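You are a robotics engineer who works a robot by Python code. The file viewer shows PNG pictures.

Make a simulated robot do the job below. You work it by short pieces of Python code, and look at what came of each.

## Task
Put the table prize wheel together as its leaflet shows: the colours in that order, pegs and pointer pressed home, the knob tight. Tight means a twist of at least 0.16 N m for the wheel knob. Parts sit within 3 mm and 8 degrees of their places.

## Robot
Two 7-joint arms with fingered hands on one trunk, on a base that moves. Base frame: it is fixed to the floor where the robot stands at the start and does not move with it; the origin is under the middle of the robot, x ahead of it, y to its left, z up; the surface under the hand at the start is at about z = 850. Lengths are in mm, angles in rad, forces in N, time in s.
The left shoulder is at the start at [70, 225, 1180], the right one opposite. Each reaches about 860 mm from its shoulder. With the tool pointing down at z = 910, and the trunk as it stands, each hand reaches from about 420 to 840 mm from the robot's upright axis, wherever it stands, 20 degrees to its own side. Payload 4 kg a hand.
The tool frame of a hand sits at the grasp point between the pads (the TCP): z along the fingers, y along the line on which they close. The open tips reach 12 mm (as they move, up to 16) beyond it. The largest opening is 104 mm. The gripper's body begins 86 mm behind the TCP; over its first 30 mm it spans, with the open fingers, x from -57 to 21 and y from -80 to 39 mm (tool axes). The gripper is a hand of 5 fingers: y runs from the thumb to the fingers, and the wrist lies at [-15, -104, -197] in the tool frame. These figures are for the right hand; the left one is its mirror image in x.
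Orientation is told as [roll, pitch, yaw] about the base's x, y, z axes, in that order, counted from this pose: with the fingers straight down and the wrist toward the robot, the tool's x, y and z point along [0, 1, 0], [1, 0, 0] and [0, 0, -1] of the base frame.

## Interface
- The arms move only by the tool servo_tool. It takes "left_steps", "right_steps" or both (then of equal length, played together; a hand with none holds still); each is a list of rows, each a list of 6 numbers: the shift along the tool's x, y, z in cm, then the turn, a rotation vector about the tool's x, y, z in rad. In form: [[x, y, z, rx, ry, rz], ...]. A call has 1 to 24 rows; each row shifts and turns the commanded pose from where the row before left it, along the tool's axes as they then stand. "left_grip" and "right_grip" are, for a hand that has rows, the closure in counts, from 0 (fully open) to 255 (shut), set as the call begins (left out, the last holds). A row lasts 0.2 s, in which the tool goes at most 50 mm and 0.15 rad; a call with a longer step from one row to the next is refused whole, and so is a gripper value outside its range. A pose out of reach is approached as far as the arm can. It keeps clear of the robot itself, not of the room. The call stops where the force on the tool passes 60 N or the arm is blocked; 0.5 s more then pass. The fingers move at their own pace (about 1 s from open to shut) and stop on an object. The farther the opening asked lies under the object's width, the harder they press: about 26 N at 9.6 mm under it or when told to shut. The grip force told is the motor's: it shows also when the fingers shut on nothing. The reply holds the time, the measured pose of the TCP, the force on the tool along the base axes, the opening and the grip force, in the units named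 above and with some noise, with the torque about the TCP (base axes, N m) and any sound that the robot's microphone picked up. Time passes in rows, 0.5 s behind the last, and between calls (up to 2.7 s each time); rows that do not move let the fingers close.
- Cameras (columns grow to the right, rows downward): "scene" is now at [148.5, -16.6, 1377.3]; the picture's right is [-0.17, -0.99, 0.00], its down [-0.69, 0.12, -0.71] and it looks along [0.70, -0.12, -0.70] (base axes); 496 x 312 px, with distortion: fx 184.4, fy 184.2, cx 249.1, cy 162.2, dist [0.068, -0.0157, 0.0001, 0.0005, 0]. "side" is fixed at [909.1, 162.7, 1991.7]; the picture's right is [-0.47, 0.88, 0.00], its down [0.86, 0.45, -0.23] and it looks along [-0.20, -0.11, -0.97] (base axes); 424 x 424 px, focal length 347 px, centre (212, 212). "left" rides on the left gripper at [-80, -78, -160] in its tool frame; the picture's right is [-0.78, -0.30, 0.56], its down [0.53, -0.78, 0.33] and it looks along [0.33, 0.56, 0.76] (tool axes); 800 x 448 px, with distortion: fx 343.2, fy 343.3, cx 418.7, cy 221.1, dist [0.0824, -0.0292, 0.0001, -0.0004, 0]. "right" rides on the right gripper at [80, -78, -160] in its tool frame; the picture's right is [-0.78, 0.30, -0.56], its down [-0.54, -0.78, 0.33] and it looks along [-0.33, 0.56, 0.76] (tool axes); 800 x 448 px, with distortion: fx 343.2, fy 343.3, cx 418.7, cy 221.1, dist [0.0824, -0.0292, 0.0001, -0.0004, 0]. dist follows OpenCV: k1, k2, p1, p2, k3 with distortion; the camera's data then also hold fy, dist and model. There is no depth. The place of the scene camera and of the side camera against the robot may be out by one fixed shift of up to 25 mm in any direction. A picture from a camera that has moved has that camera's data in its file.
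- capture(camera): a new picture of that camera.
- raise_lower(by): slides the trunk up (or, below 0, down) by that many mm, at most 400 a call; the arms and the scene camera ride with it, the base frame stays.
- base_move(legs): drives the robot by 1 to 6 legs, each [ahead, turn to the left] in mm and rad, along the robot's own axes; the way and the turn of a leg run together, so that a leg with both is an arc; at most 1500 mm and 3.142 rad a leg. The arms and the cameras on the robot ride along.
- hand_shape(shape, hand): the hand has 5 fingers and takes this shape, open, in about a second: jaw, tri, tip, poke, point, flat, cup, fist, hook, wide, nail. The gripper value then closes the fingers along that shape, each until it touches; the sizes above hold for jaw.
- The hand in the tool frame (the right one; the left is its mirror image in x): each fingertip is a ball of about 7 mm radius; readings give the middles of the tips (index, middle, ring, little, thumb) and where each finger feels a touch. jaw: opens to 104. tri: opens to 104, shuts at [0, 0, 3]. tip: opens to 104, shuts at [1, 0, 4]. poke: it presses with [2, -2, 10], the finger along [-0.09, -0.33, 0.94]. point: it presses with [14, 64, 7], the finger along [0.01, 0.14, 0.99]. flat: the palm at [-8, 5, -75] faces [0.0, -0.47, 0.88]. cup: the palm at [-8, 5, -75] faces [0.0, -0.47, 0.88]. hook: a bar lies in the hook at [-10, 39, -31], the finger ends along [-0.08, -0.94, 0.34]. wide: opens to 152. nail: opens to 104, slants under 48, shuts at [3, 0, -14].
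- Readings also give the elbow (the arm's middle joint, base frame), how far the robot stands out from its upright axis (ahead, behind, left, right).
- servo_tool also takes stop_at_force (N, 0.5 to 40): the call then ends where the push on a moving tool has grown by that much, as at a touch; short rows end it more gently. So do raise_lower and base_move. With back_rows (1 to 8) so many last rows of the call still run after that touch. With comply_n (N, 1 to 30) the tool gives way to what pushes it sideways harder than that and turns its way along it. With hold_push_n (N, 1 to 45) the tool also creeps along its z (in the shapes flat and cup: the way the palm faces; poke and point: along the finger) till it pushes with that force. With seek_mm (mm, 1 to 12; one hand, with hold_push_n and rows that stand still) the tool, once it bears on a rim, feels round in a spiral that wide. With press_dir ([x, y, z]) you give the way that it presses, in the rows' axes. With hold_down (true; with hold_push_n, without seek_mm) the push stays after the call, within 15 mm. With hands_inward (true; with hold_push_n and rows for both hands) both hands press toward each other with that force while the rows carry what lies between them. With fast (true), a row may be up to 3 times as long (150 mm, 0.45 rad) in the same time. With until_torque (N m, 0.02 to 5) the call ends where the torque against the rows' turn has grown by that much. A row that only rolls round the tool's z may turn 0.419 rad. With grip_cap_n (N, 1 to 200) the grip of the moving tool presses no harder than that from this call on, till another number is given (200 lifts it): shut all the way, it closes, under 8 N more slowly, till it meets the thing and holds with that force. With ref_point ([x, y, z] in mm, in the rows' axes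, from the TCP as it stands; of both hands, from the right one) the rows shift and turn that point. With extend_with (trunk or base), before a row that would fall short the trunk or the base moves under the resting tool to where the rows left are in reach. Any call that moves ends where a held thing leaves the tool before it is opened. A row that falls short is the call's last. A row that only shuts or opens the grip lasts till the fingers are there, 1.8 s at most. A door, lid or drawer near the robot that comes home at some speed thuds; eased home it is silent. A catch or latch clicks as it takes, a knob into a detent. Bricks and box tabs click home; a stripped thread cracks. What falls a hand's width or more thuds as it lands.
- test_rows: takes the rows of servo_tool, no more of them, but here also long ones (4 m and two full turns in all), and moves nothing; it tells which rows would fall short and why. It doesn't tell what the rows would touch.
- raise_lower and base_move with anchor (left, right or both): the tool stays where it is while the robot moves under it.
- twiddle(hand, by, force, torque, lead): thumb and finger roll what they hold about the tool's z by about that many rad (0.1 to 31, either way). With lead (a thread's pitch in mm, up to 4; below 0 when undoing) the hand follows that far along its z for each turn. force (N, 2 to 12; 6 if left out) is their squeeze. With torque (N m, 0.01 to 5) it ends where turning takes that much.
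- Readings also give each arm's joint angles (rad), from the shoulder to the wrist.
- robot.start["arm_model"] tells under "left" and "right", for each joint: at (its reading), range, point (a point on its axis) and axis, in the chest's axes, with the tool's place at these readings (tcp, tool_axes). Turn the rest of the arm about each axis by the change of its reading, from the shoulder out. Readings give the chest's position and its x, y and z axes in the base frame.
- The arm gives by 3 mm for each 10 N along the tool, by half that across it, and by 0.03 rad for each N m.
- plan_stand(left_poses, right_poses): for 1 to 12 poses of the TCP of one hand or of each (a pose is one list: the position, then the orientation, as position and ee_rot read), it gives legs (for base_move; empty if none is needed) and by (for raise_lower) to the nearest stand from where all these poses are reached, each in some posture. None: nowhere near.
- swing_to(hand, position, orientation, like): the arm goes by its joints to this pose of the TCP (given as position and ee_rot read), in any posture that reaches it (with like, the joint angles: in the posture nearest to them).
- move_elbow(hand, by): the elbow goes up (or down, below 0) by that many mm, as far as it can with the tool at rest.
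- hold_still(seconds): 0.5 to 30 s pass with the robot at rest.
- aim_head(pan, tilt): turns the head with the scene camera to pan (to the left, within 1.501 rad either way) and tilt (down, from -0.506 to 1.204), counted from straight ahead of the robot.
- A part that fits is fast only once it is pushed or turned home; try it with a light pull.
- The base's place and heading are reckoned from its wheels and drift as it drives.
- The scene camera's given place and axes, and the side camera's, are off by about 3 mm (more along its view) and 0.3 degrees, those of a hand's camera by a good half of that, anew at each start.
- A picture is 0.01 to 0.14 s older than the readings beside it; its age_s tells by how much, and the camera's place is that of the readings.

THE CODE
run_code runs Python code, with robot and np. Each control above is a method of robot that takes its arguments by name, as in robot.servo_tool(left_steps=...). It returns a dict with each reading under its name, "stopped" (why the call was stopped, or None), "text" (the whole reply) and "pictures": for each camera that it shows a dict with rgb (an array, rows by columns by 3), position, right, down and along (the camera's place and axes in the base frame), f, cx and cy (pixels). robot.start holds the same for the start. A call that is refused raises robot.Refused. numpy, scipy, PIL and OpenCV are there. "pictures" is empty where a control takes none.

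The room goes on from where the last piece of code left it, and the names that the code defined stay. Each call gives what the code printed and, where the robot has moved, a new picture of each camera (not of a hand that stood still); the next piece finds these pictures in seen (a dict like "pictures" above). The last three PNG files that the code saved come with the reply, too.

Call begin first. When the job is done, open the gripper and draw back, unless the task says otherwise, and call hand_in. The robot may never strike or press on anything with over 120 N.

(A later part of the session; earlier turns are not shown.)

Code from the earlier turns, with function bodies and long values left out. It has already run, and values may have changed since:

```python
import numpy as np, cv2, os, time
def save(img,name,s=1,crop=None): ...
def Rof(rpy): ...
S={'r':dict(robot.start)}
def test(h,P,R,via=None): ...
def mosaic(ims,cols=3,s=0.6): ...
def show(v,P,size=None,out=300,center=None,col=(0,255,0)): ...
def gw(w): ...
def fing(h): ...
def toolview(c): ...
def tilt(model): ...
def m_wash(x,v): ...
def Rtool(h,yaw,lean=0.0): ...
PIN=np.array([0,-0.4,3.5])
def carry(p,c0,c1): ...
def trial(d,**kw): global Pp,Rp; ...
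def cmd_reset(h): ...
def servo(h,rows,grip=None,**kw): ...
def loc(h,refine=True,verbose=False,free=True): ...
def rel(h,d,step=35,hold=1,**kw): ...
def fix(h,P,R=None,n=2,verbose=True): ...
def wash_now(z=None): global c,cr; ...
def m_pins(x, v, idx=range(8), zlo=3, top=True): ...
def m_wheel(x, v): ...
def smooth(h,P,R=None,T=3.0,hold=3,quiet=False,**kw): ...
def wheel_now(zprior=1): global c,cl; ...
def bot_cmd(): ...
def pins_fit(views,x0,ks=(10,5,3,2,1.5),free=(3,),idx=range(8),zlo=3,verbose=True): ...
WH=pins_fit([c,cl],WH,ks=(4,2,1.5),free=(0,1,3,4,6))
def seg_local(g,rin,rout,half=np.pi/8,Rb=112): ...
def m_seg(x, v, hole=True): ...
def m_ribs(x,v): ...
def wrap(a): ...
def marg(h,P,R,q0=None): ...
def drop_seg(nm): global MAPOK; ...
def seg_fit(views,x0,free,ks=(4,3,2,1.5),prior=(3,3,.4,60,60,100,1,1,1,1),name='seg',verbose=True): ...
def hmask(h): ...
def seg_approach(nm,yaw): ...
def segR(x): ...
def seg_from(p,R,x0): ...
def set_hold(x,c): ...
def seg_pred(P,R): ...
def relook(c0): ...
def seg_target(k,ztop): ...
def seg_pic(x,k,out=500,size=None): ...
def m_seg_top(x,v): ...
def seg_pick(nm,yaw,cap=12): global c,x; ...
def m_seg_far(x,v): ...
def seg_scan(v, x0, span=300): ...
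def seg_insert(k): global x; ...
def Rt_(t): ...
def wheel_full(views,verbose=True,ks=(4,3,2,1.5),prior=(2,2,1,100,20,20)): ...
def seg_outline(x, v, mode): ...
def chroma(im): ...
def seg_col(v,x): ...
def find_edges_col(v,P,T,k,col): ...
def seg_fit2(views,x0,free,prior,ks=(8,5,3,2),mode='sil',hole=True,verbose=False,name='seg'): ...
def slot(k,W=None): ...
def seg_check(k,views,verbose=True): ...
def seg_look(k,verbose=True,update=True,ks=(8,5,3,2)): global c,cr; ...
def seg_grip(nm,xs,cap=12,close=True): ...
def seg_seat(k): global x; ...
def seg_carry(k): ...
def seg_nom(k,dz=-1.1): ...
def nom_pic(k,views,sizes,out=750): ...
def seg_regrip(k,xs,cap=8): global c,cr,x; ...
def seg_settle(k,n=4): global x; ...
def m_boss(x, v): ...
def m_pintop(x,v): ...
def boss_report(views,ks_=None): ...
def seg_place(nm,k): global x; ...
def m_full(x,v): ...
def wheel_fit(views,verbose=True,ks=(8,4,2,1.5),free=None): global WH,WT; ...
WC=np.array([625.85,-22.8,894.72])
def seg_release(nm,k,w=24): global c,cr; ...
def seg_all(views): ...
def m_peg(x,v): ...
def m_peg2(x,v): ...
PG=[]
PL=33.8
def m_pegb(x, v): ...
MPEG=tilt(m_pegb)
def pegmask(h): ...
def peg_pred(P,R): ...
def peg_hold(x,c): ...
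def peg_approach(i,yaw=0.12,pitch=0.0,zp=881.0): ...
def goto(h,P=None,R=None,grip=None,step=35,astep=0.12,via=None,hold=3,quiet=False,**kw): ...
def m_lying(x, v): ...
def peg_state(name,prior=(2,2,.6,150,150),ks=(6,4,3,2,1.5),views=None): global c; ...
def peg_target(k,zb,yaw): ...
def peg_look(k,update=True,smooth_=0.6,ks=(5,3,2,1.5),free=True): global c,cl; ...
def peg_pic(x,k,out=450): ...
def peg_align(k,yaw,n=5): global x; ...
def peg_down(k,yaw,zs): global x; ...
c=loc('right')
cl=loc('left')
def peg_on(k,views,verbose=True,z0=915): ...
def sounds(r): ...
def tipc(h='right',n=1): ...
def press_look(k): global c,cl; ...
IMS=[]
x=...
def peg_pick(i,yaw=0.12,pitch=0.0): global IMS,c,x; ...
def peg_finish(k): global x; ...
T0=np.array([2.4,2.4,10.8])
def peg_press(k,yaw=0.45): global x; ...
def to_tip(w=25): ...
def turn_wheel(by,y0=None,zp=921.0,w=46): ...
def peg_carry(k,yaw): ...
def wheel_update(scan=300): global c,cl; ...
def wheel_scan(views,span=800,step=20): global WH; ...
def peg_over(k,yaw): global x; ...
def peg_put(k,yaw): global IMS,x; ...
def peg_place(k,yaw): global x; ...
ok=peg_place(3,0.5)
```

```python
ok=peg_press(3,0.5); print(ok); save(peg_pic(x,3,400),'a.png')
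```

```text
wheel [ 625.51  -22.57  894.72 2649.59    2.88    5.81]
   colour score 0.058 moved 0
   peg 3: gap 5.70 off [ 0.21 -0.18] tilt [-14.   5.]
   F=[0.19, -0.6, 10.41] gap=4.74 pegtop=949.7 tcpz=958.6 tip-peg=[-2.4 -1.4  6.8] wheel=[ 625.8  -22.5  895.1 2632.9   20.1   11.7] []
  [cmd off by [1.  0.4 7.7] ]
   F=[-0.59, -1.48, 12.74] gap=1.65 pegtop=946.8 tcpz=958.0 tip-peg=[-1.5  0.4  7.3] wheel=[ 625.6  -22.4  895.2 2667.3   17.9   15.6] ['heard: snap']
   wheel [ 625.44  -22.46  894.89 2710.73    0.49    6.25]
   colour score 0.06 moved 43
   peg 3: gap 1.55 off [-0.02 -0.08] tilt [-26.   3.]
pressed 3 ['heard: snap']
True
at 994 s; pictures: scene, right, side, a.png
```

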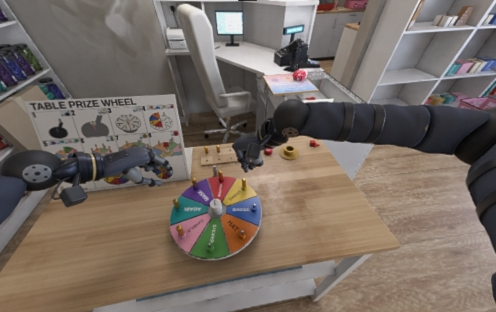

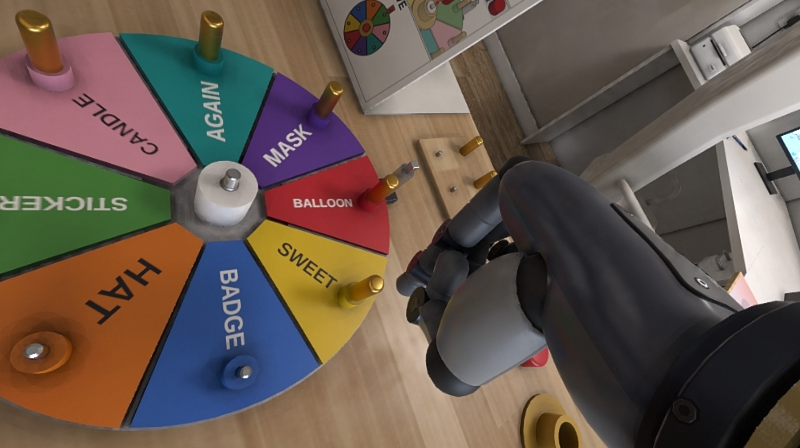

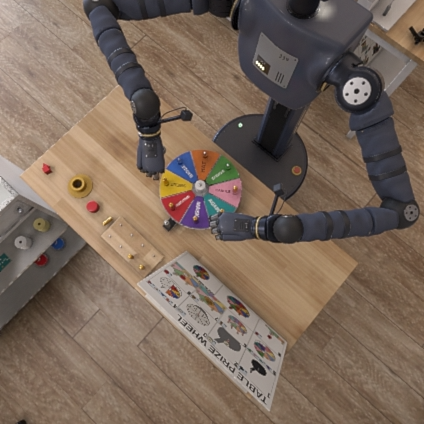

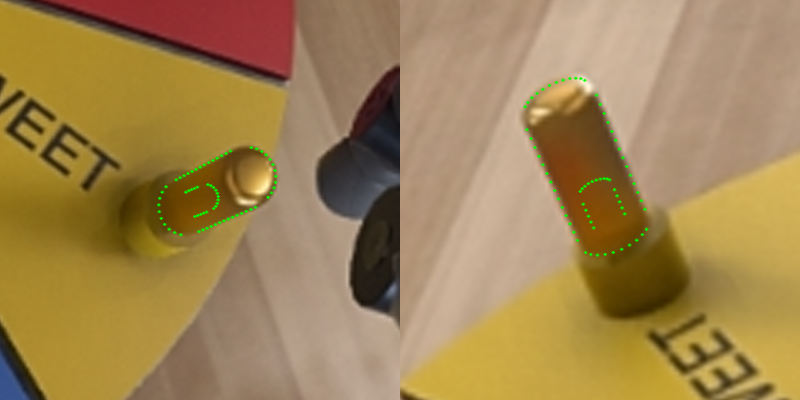

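```python
ims=[]
for k in (3,4,5,6,7):
    x=peg_on(k,[c,cl],z0=914); xl_=peg_on(k,[cl],z0=914,verbose=False); xr_=peg_on(k,[c],z0=914,verbose=False); print('     left only',round(xl_[2]-slot(k)[0][2]-18.6,2),'right only',round(xr_[2]-slot(k)[0][2]-18.6,2), 'abs',x[2].round(2), slot(k)[0][2].round(2))
    ims.append(np.vstack([show(v,MPEG(x,v)[0],out=280,center=x[:3]+[0,0,8],col=None) for v in (c,cl)]))
save(np.hstack(ims),'a.png')
```

```text
peg 3: gap -1.93 off [ 0.03 -0.1 ] tilt [-20.   1.]
     left only -2.24 right only 1.43 abs 911.27 894.6
   peg 4: gap 0.73 off [0.09 0.06] tilt [-4. -5.]
     left only 0.64 right only 0.84 abs 913.57 894.24
   peg 5: gap 0.18 off [0.11 0.03] tilt [-8. -5.]
     left only 0.45 right only 0.56 abs 913.04 894.26
   peg 6: gap 0.15 off [-0.11  0.06] tilt [5. 1.]
     left only -0.47 right only 0.19 abs 913.4 894.65
   peg 7: gap -0.81 off [-0.42  0.03] tilt [-11.  23.]
     left only 1.32 right only -3.76 abs 912.98 895.19
at 994 s; pictures: a.png
```

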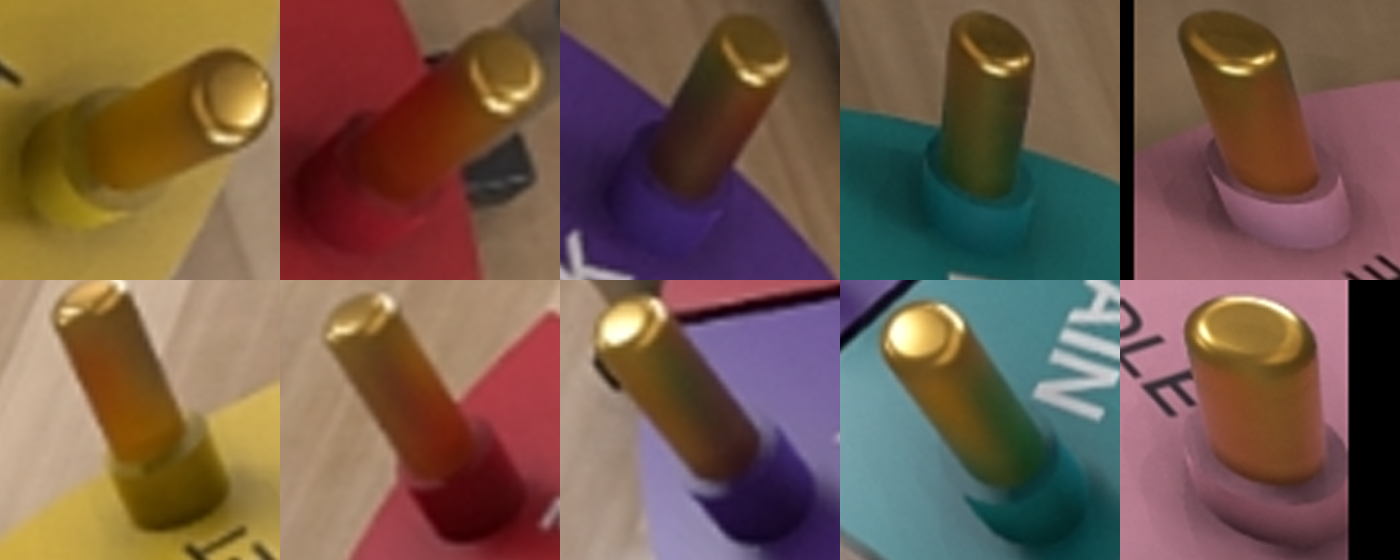

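```python
def peg_repress(k,yaw=0.5,fmax=13,z0=915):
    global x
    R=Rof([0,0,yaw]); p,a=slot(k)
    goto('right',np.r_[p[:2],985]-R@T0,R,step=25,quiet=True); wheel_update(100); x=peg_on(k,[c,cl],z0=z0); top=np.r_[slot(k)[0][:2],x[2]+PL]
    goto('right',top+[0,0,10]-R@T0,R,step=8,hold=1,quiet=True); loc('right'); goto('right',top+[0,0,4]-R@T0,R,step=4,hold=1,quiet=True); loc('right')
    r=goto('right',top+[0,0,-7]-R@T0,R,step=1,hold=5,stop_at_force=fmax,quiet=True); print(sounds(r)); x=press_look(k)
    return r
r=peg_repress(3)
r=servo('right',[[0]*6]*4); x=press_look(3)
rel('right',[0,0,12],step=3,hold=0,quiet=True); rel('right',[0,0,35],step=15,quiet=True); cmd_reset('right')
wheel_update(200); x=peg_on(3,[c,cl]); x=peg_on(4,[c,cl])
ims=[]
for k in (3,4):
    x=np.r_[slot(k)[0]+[0,0,19],0,0]
    ims.append(np.vstack([show(v,MPEG(x,v)[0],out=380,center=x[:3]+[0,0,12],col=None) for v in (c,cl)]))
save(np.hstack(ims),'a.png')
```

```text
wheel [ 625.02  -22.59  894.99 2711.73    1.4     5.95]
   colour score 0.059 moved 1
   peg 3: gap -1.08 off [ 0.34 -0.39] tilt [-28.   2.]
  [cmd off by [1.2 0.9 5.9] ]
[]
   F=[0.12, -1.44, 9.67] gap=0.62 pegtop=945.7 tcpz=955.5 tip-peg=[-3.1 -1.4  7.2] wheel=[ 625.7  -22.3  895.1 2736.9   18.1   13.7] []
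  [cmd off by [ 2.  -0.3  6.1] ]
   F=[0.01, -1.53, 11.06] gap=0.62 pegtop=945.4 tcpz=956.6 tip-peg=[-3.  -1.4  7.6] wheel=[ 625.7  -22.5  895.  2761.8   19.8   13. ] []
   wheel [ 625.4   -22.53  895.01 2749.46    3.33    6.43]
   colour score 0.061 moved -12
   peg 3: gap 0.81 off [0.07 0.01] tilt [-12.  -5.]
   peg 4: gap 0.78 off [0.15 0.15] tilt [-4. -5.]
at 1004 s; pictures: scene, right, side, a.png
```

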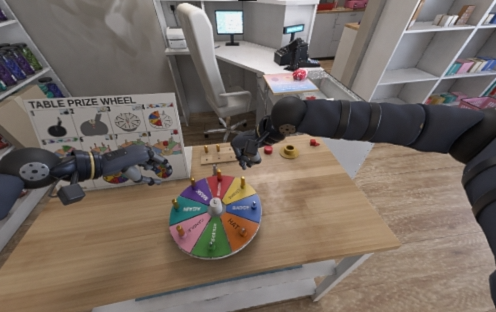

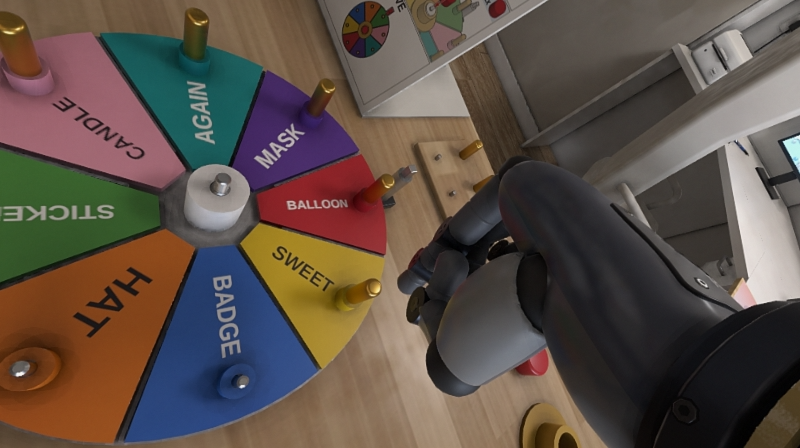

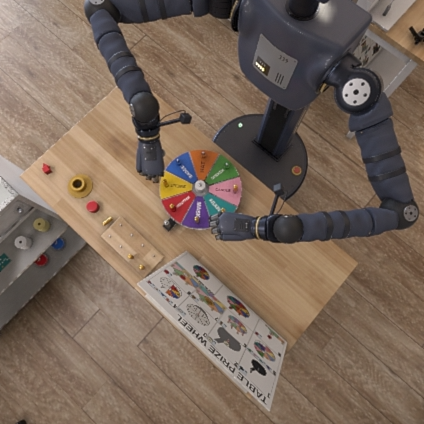

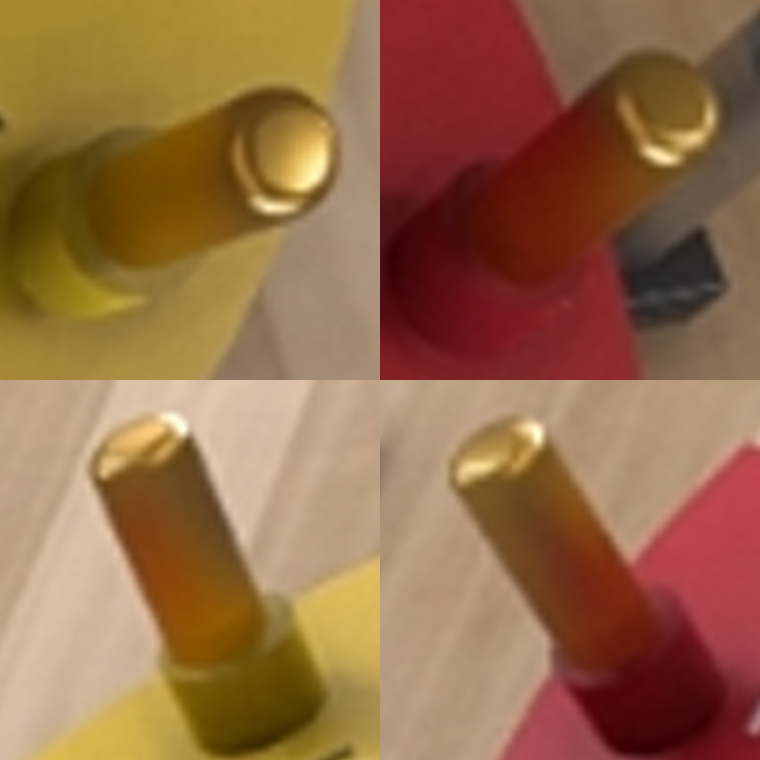

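```python
to_tip(25)
for i in (5,4):
  for yw in (0.12,0.0,0.25):
    for pt in (0,-0.03,-0.06,-0.09,-0.12):
        R=Rof([0,pt,yw]); P=np.r_[PG[i][:2],881]-R@PIN
        t=test('right',P,R,via=[(P+[-25,0,94],R),(P+[0,0,45],R)])
        print(i,yw,pt,t[:110].replace('\n',' | '))
        if t.startswith('every'): break
print(S['r'].get('chest_position'), [k for k in S['r'].keys()])
```

```text
5 0.12 0 right hand would fall short: row 3 (row 3: the arm is stretched; short by 21.0 mm and 0.0 rad; the last pose i
5 0.12 -0.03 every row is in reach | right fingertips at the last pose, as now bent (base frame): [[940.0, -112.0, 884.0], [9
5 0.0 0 right hand would fall short: row 3 (row 3: the arm is stretched; short by 9.0 mm and 0.0 rad; the last pose is
5 0.0 -0.03 every row is in reach | right fingertips at the last pose, as now bent (base frame): [[940.0, -114.0, 884.0], [9
5 0.25 0 right hand would fall short: row 2, 3 (row 2: the arm is stretched; short by 4.0 mm and 0.0 rad; the last pose
5 0.25 -0.03 right hand would fall short: row 3 (row 3: the arm is stretched; short by 10.0 mm and 0.0 rad; the last pose i
5 0.25 -0.06 every row is in reach | right fingertips at the last pose, as now bent (base frame): [[939.0, -110.0, 884.0], [9
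4 0.12 0 right hand would fall short: row 2, 3 (row 2: the arm is stretched; short by 26.0 mm and 0.0 rad; no clear pos
4 0.12 -0.03 right hand would fall short: row 2, 3 (row 2: the arm is stretched; short by 14.0 mm and 0.0 rad; no clear pos
4 0.12 -0.06 right hand would fall short: row 2, 3 (row 2: the arm is stretched; short by 4.0 mm and 0.0 rad; the last pose
4 0.12 -0.09 right hand would fall short: row 3 (row 3: the arm is stretched; short by 22.0 mm and 0.0 rad; the last pose i
4 0.12 -0.12 every row is in reach | right fingertips at the last pose, as now bent (base frame): [[952.0, -64.0, 885.0], [92
4 0.0 0 right hand would fall short: row 2, 3 (row 2: the arm is stretched; short by 24.0 mm and 0.0 rad; no clear pos
4 0.0 -0.03 right hand would fall short: row 2, 3 (row 2: joint 4 at its end (1 is at the shoulder); short by 13.0 mm and 
4 0.0 -0.06 right hand would fall short: row 2, 3 (row 2: the arm is stretched; short by 4.0 mm and 0.0 rad; the last pose
4 0.0 -0.09 right hand would fall short: row 3 (row 3: the arm is stretched; short by 21.0 mm and 0.0 rad; the last pose i
4 0.0 -0.12 every row is in reach | right fingertips at the last pose, as now bent (base frame): [[953.0, -66.0, 885.0], [92
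4 0.25 0 right hand would fall short: row 2, 3 (row 2: joint 4 at its end (1 is at the shoulder); short by 32.0 mm and 
4 0.25 -0.03 right hand would fall short: row 2, 3 (row 2: the arm is stretched; short by 21.0 mm and 0.0 rad; no clear pos
4 0.25 -0.06 right hand would fall short: row 2, 3 (row 2: the arm is stretched; short by 9.0 mm and 0.0 rad; no clear post
4 0.25 -0.09 right hand would fall short: row 3 (row 3: the arm is stretched; short by 45.0 mm and 0.0 rad; the last pose i
4 0.25 -0.12 right hand would fall short: row 3 (row 3: the arm is stretched; short by 15.0 mm and 0.0 rad; the last pose i
None ['stopped', 'text', 'clock', 'left_position', 'left_ee_rot', 'left_wrist_force', 'left_wrist_torque', 'left_grip_width', 'left_grip_force', 'left_shape', 'left_fingertips', 'left_joint angles', 'left_elbow', 'right_position', 'right_ee_rot', 'right_wrist_force', 'right_wrist_torque', 'right_grip_width', 'right_grip_force', 'right_shape', 'right_fingertips', 'right_joint angles', 'right_elbow', 'trunk travel left (down, up)', 'robot x, y, heading', 'stands out', 'chest position', 'chest axes', 'head pan, tilt', 'pictures', 'arm_model', 'left_mean force', 'right_mean force', "left joints allow a turn about the tool's z of", "right joints allow a turn about the tool's z of", 'right_touch', 'stopped in row 3 (right hand)', 'left_touch', 'stopped in row 12 (left hand)', 'stopped in row 9 (left hand)', 'stopped in row 6 (left hand)', 'stopped in row 5 (left hand)', 'stopped in row 4 (left hand)', 'stopped in row 4 (right hand)', 'stopped in row 2 (right hand)', 'stopped in row 1 (right hand)', 'heard']
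at 1008 s; pictures: scene, right, side
```

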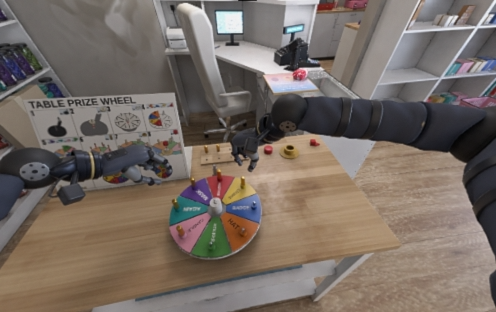

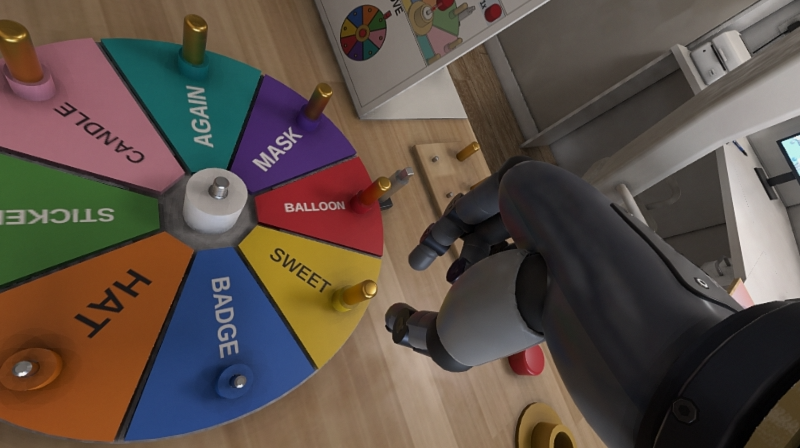

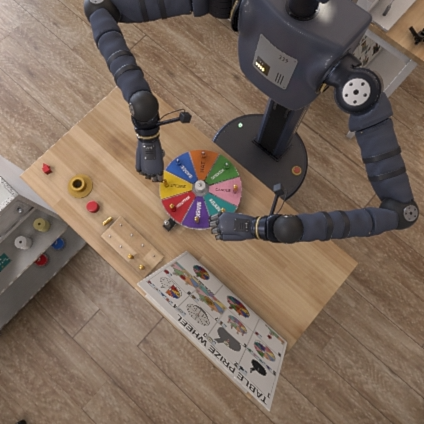

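```python
ok=peg_pick(5,0.08,-0.07); print(ok); save(mosaic(IMS,3,1),'a.png'); print(S['r']['chest position'])
```

```text
peg 5 [ 921.18 -114.11] known [ 921.83 -114.5 ] off pinch [-0.43 -0.71 -0.27] r p=[ 921.5 -113.8  884.2] rpy=[-0.002, -0.07, 0.082] F=[ 1.  -0.1 -0.4] T=[ 0.   -0.03  0.03] w=22.7 gf=0.0 stop=None
gripped bottom [ 921.7 -114.2  861.1] tilt [ 9. 37.] in tool [-0.83 -2.16 23.39] [-0.013  0.106 -0.994] gf 4.0 tips [0.5, 11.6, 4.4] [-0.4, -11.9, 2.8] touch [[0.2, 6.1, 4.4], [-1.0, -5.7, 3.5]]
up 7 bottom [ 921.3 -115.1  868.6] tilt [37. 42.] in tool [-0.05 -2.32 23.37] [-0.041  0.109 -0.993] gf 3.5 tips [0.5, 11.6, 4.4] [-0.4, -11.9, 2.8] touch [[-0.4, 7.0, 3.8], [-0.8, -6.0, 3.9]]
up 14 bottom [ 920.8 -116.6  875.1] tilt [ 4. 37.] in tool [-0.76 -2.27 23.36] [-0.008  0.106 -0.994] gf 3.2 tips [0.5, 11.6, 4.4] [-0.4, -11.9, 2.8] touch [[-0.5, 6.9, 3.5], [-0.9, -5.8, 4.5]]
True
[173.1, 60.5, 1204.3]
at 1020 s; pictures: scene, right, side, a.png
```

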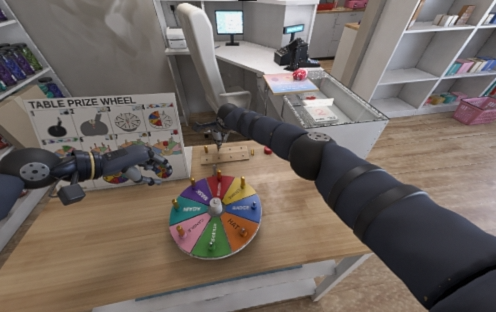

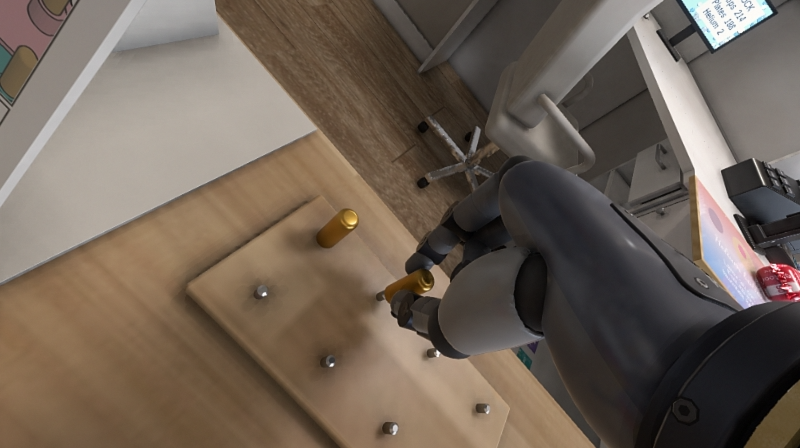

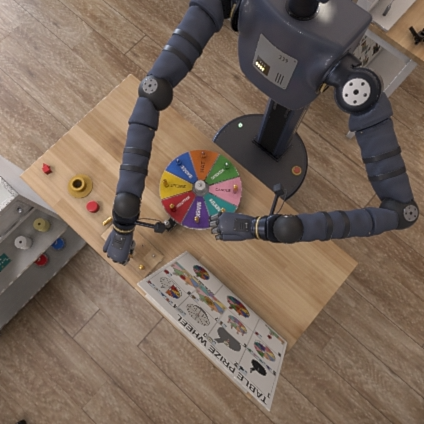

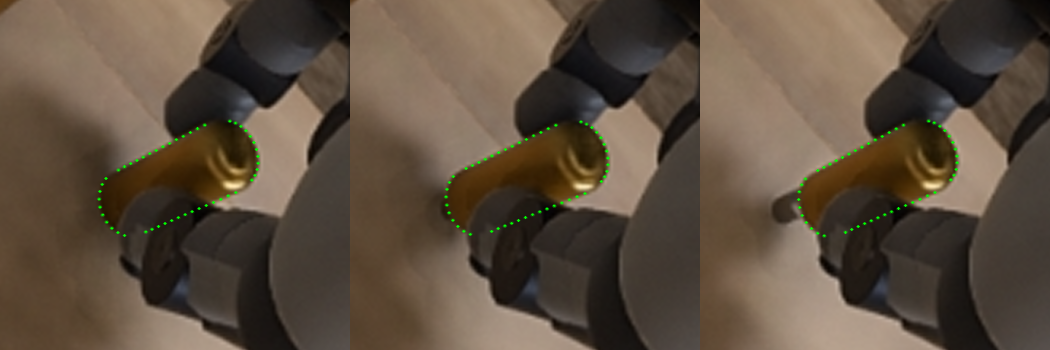

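```python
print(slot(2)); ok=peg_place(2,0.4); print(ok)
```

```text
(array([ 582.855, -125.998,  894.937]), np.float64(4.320260545281519))
   zb=938.1 off=[2.35 1.19] tilt=[ 29. -33.] ph=2749 intool=[-0.86 -1.04 23.4 ] F=[-0.2  0.6 -0.4] gf=3.1 n=39,37
   zb=932.8 off=[0.44 0.64] tilt=[ 5. -9.] ph=2749 intool=[-0.52 -1.38 22.82] F=[ 0.4  0.3 -0.2] gf=3.4 n=46,37
   zb=929.0 off=[ 0.76 -0.27] tilt=[7. 8.] ph=2750 intool=[-0.87 -1.1  23.93] F=[0.6 0.4 0. ] gf=3.5 n=40,38
   zb=929.3 off=[0.06 0.21] tilt=[9. 8.] ph=2749 intool=[-0.86 -1.09 23.93] F=[ 0.1  1.1 -1.3] gf=3.5 n=35,33
   zb=925.6 off=[ 0.08 -0.18] tilt=[  6. -17.] ph=2746 intool=[-1.1  -0.64 23.74] F=[0.4 0.  0.6] gf=3.9 n=37,38
   zb=924.2 off=[-0.01  0.18] tilt=[-28. -16.] ph=2745 intool=[-1.34 -1.28 22.62] F=[-0.3 -0.5  1.4] gf=3.7 n=40,34
   zb=922.5 off=[0.08 0.1 ] tilt=[-38.   2.] ph=2746 intool=[-1.57 -1.37 22.64] F=[-0.3  0.1  3.1] gf=3.2 n=35,39
   zb=918.2 off=[ 0.13 -0.35] tilt=[-18.  -6.] ph=2745 intool=[-1.82 -0.53 23.13] F=[-0.2  0.7  3.6] gf=3.5 n=37,38
   zb=918.8 off=[-0.07  0.24] tilt=[-38.   7.] ph=2746 intool=[-1.96 -1.7  20.53] F=[0.4 0.1 3.9] gf=3.1 n=30,36
depth 6.3 on True
   wheel [ 625.48  -22.35  894.97 2747.72    2.75    6.13]
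   colour score 0.064 moved 2
   peg 2: gap 6.55 off [-0.03  0.13] tilt [-16.   3.]
True
at 1039 s; pictures: scene, right, side, a.png
```

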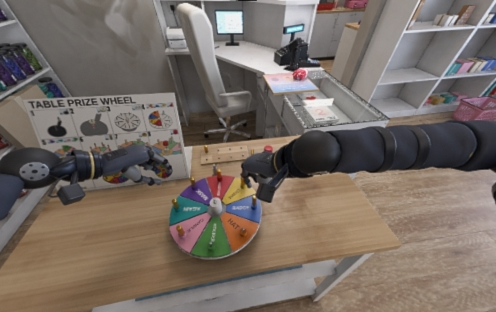

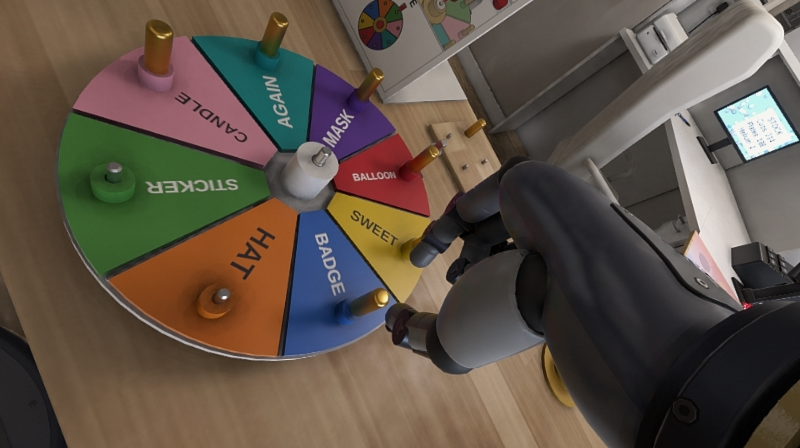

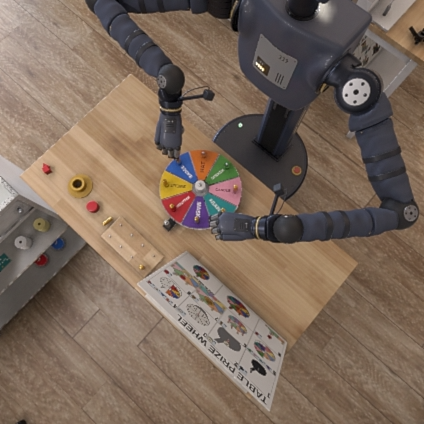

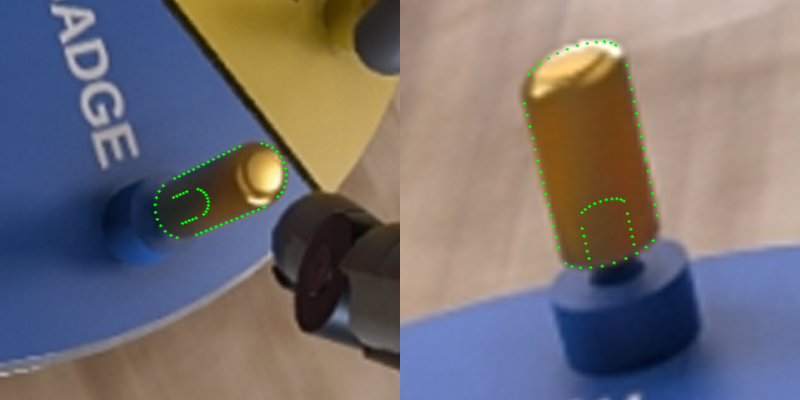

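```python
ok=peg_press(2,0.4); print(ok); save(peg_pic(x,2,400),'a.png')
```

```text
wheel [ 625.58  -22.45  895.04 2748.11    2.28    6.3 ]
   colour score 0.063 moved 0
   peg 2: gap 6.60 off [-0.09  0.18] tilt [-20.   2.]
   F=[-0.25, 0.15, 6.95] gap=1.49 pegtop=947.0 tcpz=957.0 tip-peg=[-0.7 -1.4  6.9] wheel=[ 625.7  -22.2  895.1 2742.5   18.5   -0.7] ['heard: snap']
   wheel [ 625.62  -22.19  894.78 2758.45    2.41    4.66]
   colour score 0.063 moved 16
   peg 2: gap 1.26 off [-0.04 -0.08] tilt [-15.  19.]
pressed 2 ['heard: snap']
True
at 1051 s; pictures: scene, right, side, a.png
```

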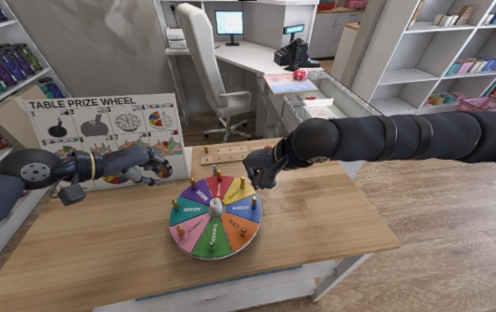

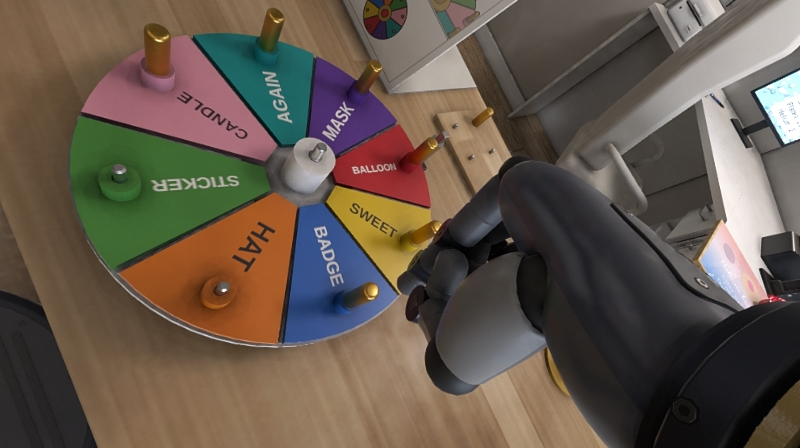

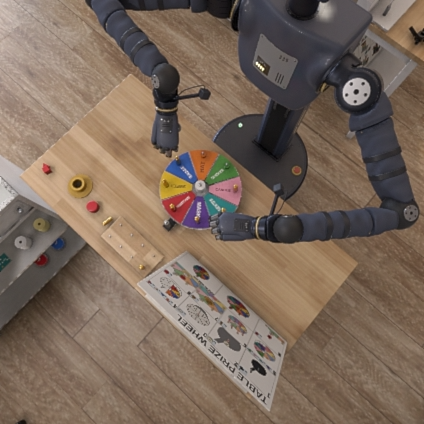

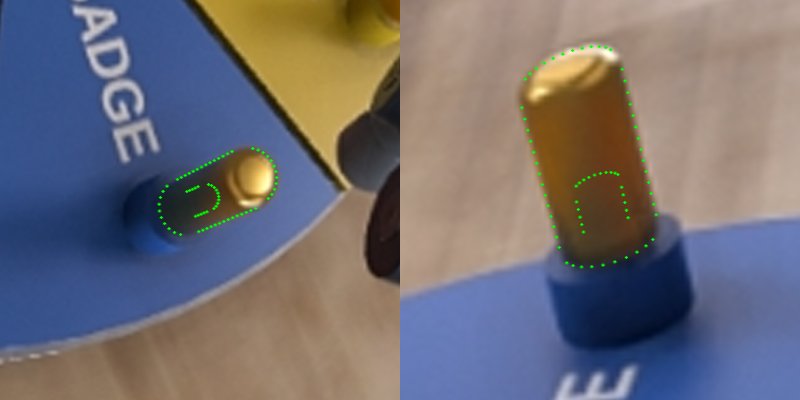

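```python
def repress(k,yaw,z0=915):
    global x
    r=peg_repress(k,yaw,z0=z0)
    rel('right',[0,0,12],step=3,hold=0,quiet=True); rel('right',[0,0,35],step=15,quiet=True); cmd_reset('right')
    wheel_update(200); x=peg_on(k,[c,cl])
repress(2,0.4)
im=peg_pic(x,2,400); save(im,'a.png')
turn_wheel(1.57)
wheel_update()
for k in range(2): print(k,slot(k)[0].round(1),round(wrap(slot(k)[1]),2))
```

```text
wheel [ 625.63  -22.18  894.74 2758.08    2.13    4.36]
   colour score 0.062 moved 0
   peg 2: gap 1.29 off [-0.04 -0.09] tilt [-12.  20.]
[]
   F=[-0.64, -0.86, 7.48] gap=0.18 pegtop=945.0 tcpz=956.2 tip-peg=[-2.2  0.8  8.5] wheel=[ 625.9  -22.5  894.9 2760.    23.1   -0.9] []
   wheel [ 625.56  -22.39  894.75 2771.1     2.41    3.11]
   colour score 0.062 moved 11
   peg 2: gap 0.29 off [ 0.05 -0.18] tilt [8. 4.]
r p=[626.2 -22.4 925.1] rpy=[-0.006, -0.002, -0.287] F=[-0.1  0.3  0. ] T=[-0.01 -0.02 -0.02] w=24.8 gf=6.8 stop=None
r p=[625.7 -22.1 924.6] rpy=[0.001, -0.003, 1.282] F=[ 0.5 -1.8  0.1] T=[ 0.02 -0.05 -0.04] w=25.0 gf=7.1 stop=None
   wheel [ 625.6   -22.63  894.71 4337.05   -3.21    0.21]
   colour score 0.058 moved -4
   wheel [ 625.59  -22.64  894.71 4337.04   -3.25    0.47]
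   colour score 0.058 moved 0
0 [ 584.6 -126.6  895.1] -1.95
1 [ 670.2 -125.1  895. ] -1.16
at 1085 s; pictures: scene, right, side, a.png
```

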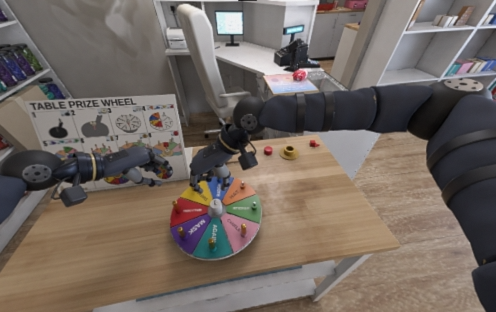

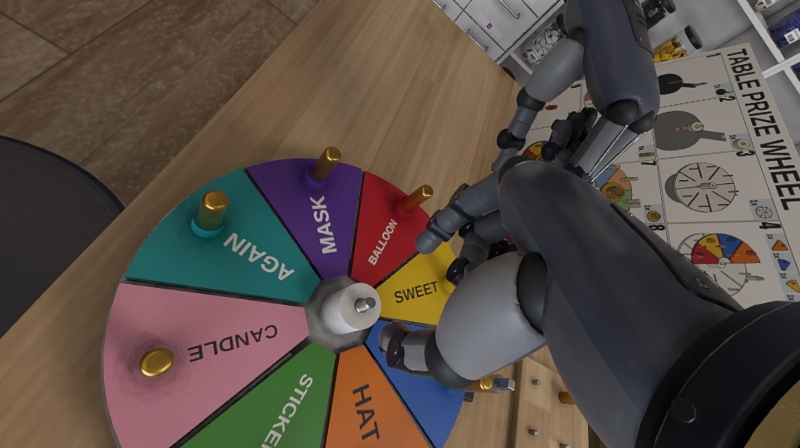

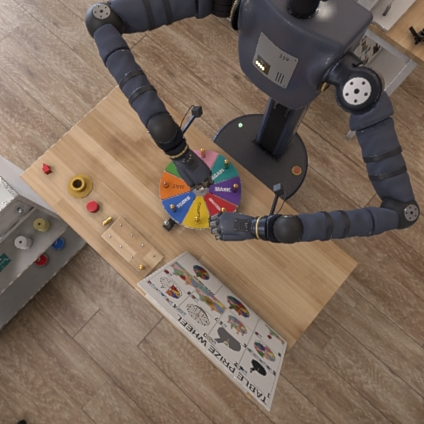

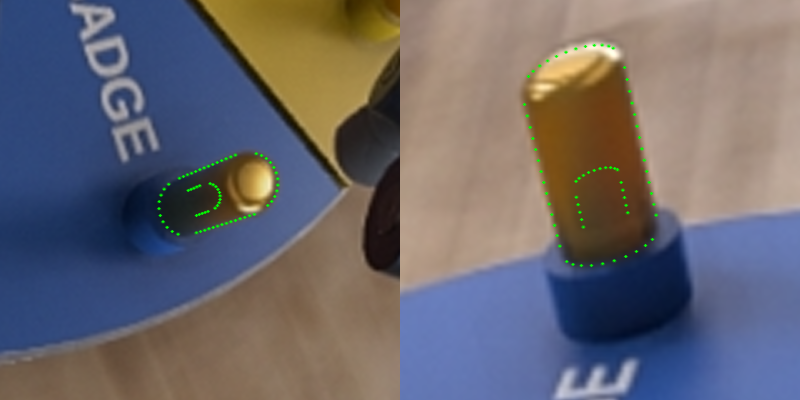

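```python
WC[:2]=[625.6,-22.6]
to_tip(25)
goto('right',[700,-110,1000],[0,0,0.3],quiet=True)
ok=peg_pick(4,0.06,-0.135); print(ok); save(mosaic(IMS,3,1),'a.png'); print(S['r']['chest position'])
```

```text
peg 4 [934.17 -65.48] known [934.24 -66.09] off pinch [-0.43 -0.06  1.01] r p=[934.7 -65.7 885.4] rpy=[0.003, -0.135, 0.06] F=[ 0.2 -0.8  0. ] T=[-0.01 -0.02  0.01] w=21.7 gf=0.1 stop=None
gripped bottom [934.3 -66.1 860.6] tilt [ 11. -56.] in tool [-0.77 -2.96 24.54] [-0.006  0.079 -0.997] gf 3.8 tips [0.9, 9.7, 5.1] [-0.3, -13.4, 3.4] touch [[0.0, 5.6, 3.9], [-1.2, -7.0, 3.7]]
up 7 bottom [934.  -65.5 867.2] tilt [ 15. -54.] in tool [-0.65 -3.16 24.5 ] [-0.009  0.081 -0.997] gf 3.6 tips [0.9, 9.7, 5.1] [-0.3, -13.4, 3.4] touch [[-0.4, 5.1, 4.3], [-0.6, -6.7, 4.3]]
up 14 bottom [933.6 -64.9 873.5] tilt [ 13. -52.] in tool [-0.69 -3.2  24.48] [-0.008  0.083 -0.997] gf 3.7 tips [0.9, 9.7, 5.1] [-0.3, -13.4, 3.4] touch [[-0.3, 4.8, 4.5], [-1.0, -7.4, 4.1]]
True
[173.6, 61.3, 1206.0]
at 1099 s; pictures: scene, right, side, a.png
```

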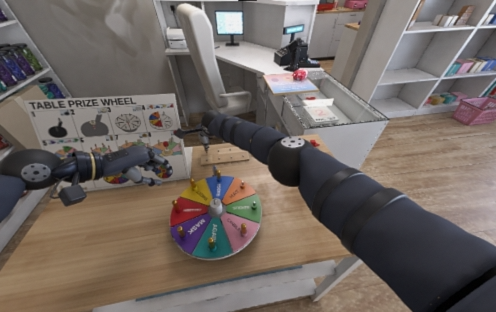

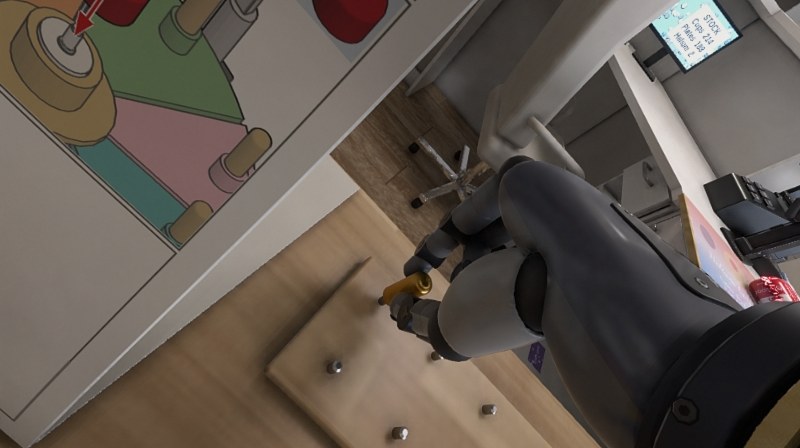

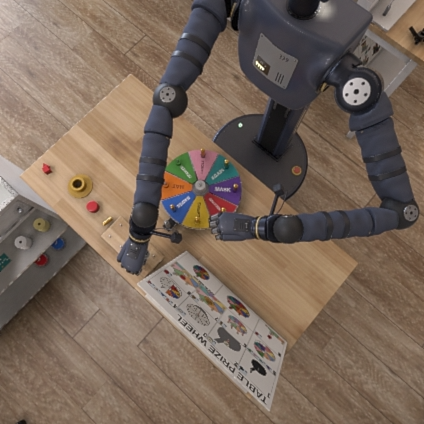

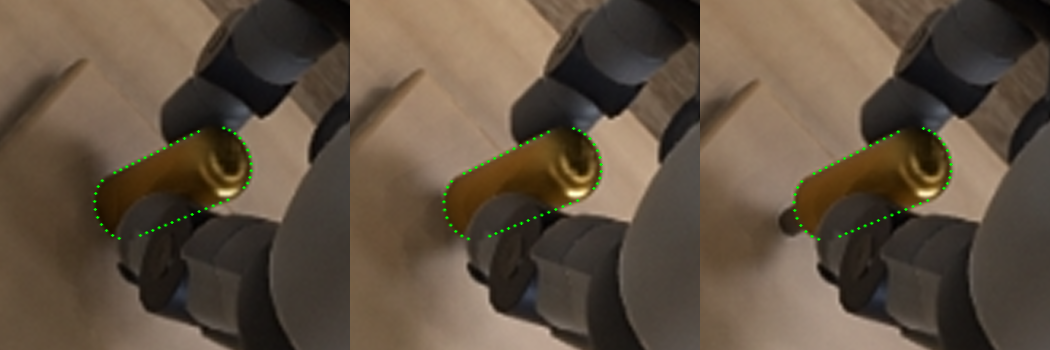

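```python
ok=peg_place(1,0.5); print(ok)
```

```text
zb=940.0 off=[0.16 0.08] tilt=[ 18. -30.] ph=4336 intool=[-1.1  -2.33 25.19] F=[ 0.8  0.6 -1.2] gf=3.4 n=66,33
   zb=931.6 off=[-1.32 -0.2 ] tilt=[ 0. -2.] ph=4336 intool=[-0.77 -2.78 24.59] F=[-0.2  0.  -1.1] gf=3.2 n=40,29
   zb=927.6 off=[-0.71  0.07] tilt=[3. 3.] ph=4337 intool=[-1.11 -2.38 25.4 ] F=[-0.3  0.7 -0.9] gf=3.4 n=39,31
   zb=928.6 off=[-0.39 -0.33] tilt=[3. 6.] ph=4336 intool=[-1.13 -2.37 25.62] F=[-0.2  0.8  0.4] gf=3.5 n=38,32
   zb=925.8 off=[0.03 0.54] tilt=[2. 9.] ph=4336 intool=[-0.84 -2.76 25.15] F=[-0.2  0.5 -0.1] gf=3.3 n=43,32
   zb=924.4 off=[0.25 0.24] tilt=[-20.  -8.] ph=4336 intool=[-1.32 -2.81 24.42] F=[-0.1 -0.3  0.7] gf=4.0 n=45,32
   zb=922.0 off=[0.05 0.23] tilt=[-11. -15.] ph=4337 intool=[-1.26 -2.49 24.28] F=[-0.5  0.5  2.5] gf=2.8 n=32,38
   zb=918.4 off=[ 0.4 -0.2] tilt=[3. 6.] ph=4339 intool=[-1.35 -2.17 25.08] F=[ 0.  -0.5  2.2] gf=3.3 n=37,33
   zb=917.7 off=[0.12 0.08] tilt=[-24.  33.] ph=4345 intool=[-1.74 -2.62 23.45] F=[0.6 0.  4.7] gf=4.1 n=37,35
depth 7.0 on True
   wheel [ 625.56  -22.69  894.41 4352.18   -1.55    0.26]
   colour score 0.057 moved 8
   peg 1: gap 5.81 off [0.2  0.04] tilt [-16.  20.]
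True
at 1119 s; pictures: scene, right, side, a.png
```

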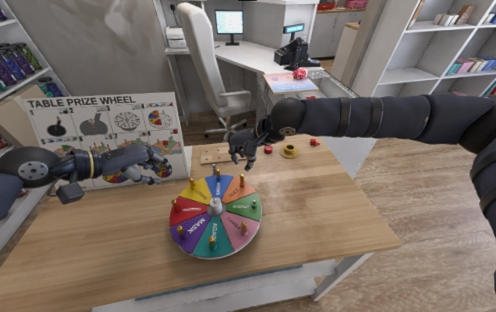

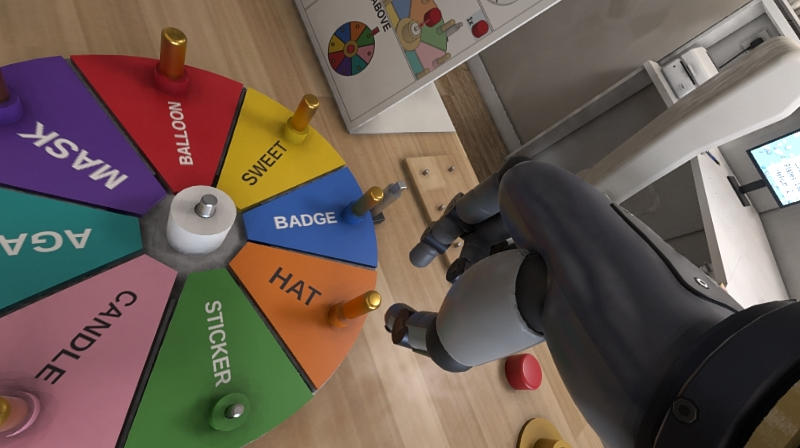

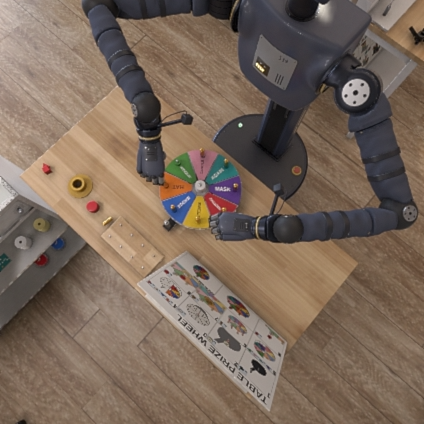

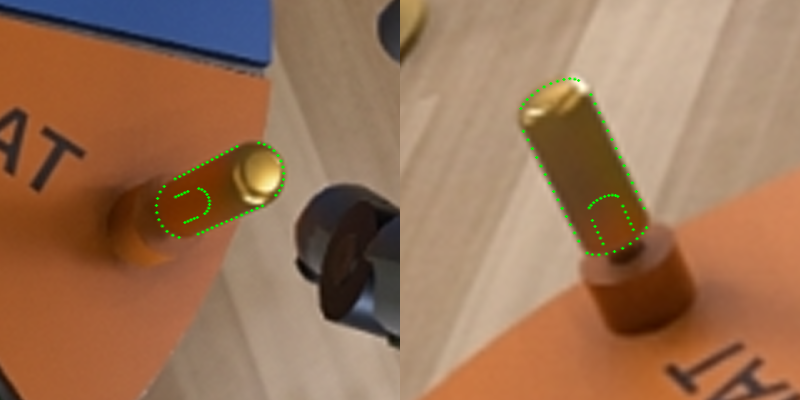

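```python
ok=peg_press(1,0.5); print(ok)
gap=x[2]-slot(1)[0][2]-18.6
if ok and abs(gap)>0.6: repress(1,0.5)
save(peg_pic(x,1,400),'a.png')
```

```text
wheel [ 625.4   -22.75  894.81 4351.69   -1.91    0.77]
   colour score 0.055 moved 0
   peg 1: gap 5.51 off [ 0.29 -0.04] tilt [-23.  18.]
   F=[-0.44, 0.03, 6.9] gap=1.17 pegtop=946.7 tcpz=957.3 tip-peg=[-1.8  1.7  8.1] wheel=[ 625.3  -22.8  894.9 4362.    12.4    9.8] ['heard: snap']
   wheel [ 625.17  -22.84  894.93 4383.51   -3.73    1.75]
   colour score 0.053 moved 22
   peg 1: gap 1.17 off [0.16 0.03] tilt [-18.  18.]
pressed 1 ['heard: snap']
True
   wheel [ 625.32  -22.65  895.06 4382.99   -2.98    3.39]
   colour score 0.055 moved -1
   peg 1: gap 1.53 off [0.09 0.31] tilt [-19.  13.]
[]
   F=[-0.06, -0.29, 6.07] gap=0.85 pegtop=946.0 tcpz=956.9 tip-peg=[-1.1  0.5  7.2] wheel=[ 625.7  -22.7  895.  4394.8   15.5   13.5] []
   wheel [ 625.43  -22.72  895.04 4416.04   -4.63    2.48]
   colour score 0.054 moved 21
   peg 1: gap -1.63 off [ 0.47 -0.16] tilt [-23.   7.]
at 1138 s; pictures: scene, right, side, a.png
```

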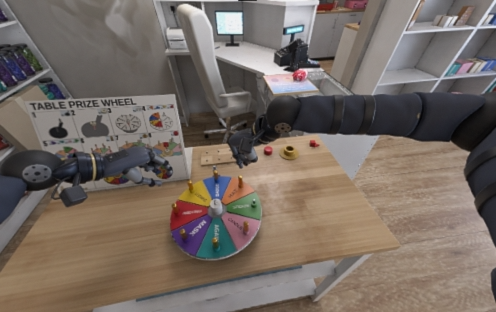

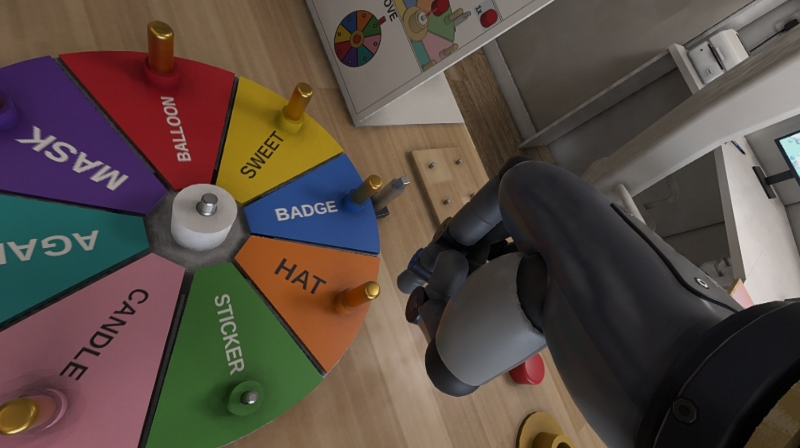

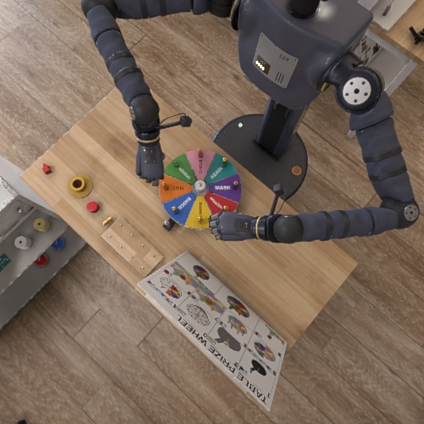

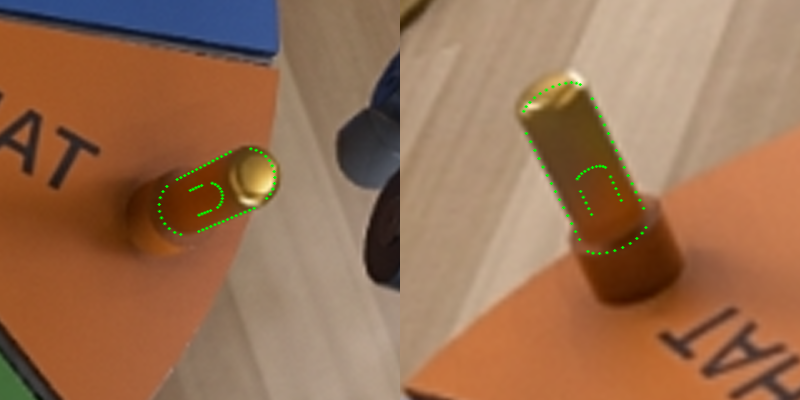

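```python
def repress(k,yaw,deep=9.5,fmax=12):
    global x
    R=Rof([0,0,yaw]); p,a=slot(k)
    goto('right',np.r_[p[:2],985]-R@T0,R,step=25,quiet=True); wheel_update(100); top=slot(k)[0]+[0,0,19+PL]
    goto('right',top+[0,0,10]-R@T0,R,step=8,hold=1,quiet=True); loc('right'); goto('right',top+[0,0,4]-R@T0,R,step=4,hold=1,quiet=True); loc('right')
    r=goto('right',top+[0,0,-deep+1.5]-R@T0,R,step=1,hold=3,stop_at_force=fmax,quiet=True); print(sounds(r)); x=press_look(k)
    rel('right',[0,0,12],step=3,hold=0,quiet=True); rel('right',[0,0,35],step=15,quiet=True); cmd_reset('right')
    wheel_update(200); x=peg_on(k,[c,cl],z0=slot(k)[0][2]+19.8)
repress(1,0.5)
save(peg_pic(x,1,400),'a.png')
```

```text
wheel [ 625.17  -22.85  895.1  4416.82   -3.39    1.69]
   colour score 0.056 moved 1
[]
   F=[0.6, -1.1, 8.84] gap=-0.01 pegtop=945.2 tcpz=955.3 tip-peg=[-0.6  1.3  8.4] wheel=[ 625.5  -22.7  895.1 4410.7   17.9   11.1] []
   wheel [ 625.44  -22.64  895.01 4422.03   -1.46    2.24]
   colour score 0.056 moved 11
   peg 1: gap -2.10 off [ 0.51 -0.28] tilt [-28.  -4.]
at 1146 s; pictures: scene, side, a.png
```

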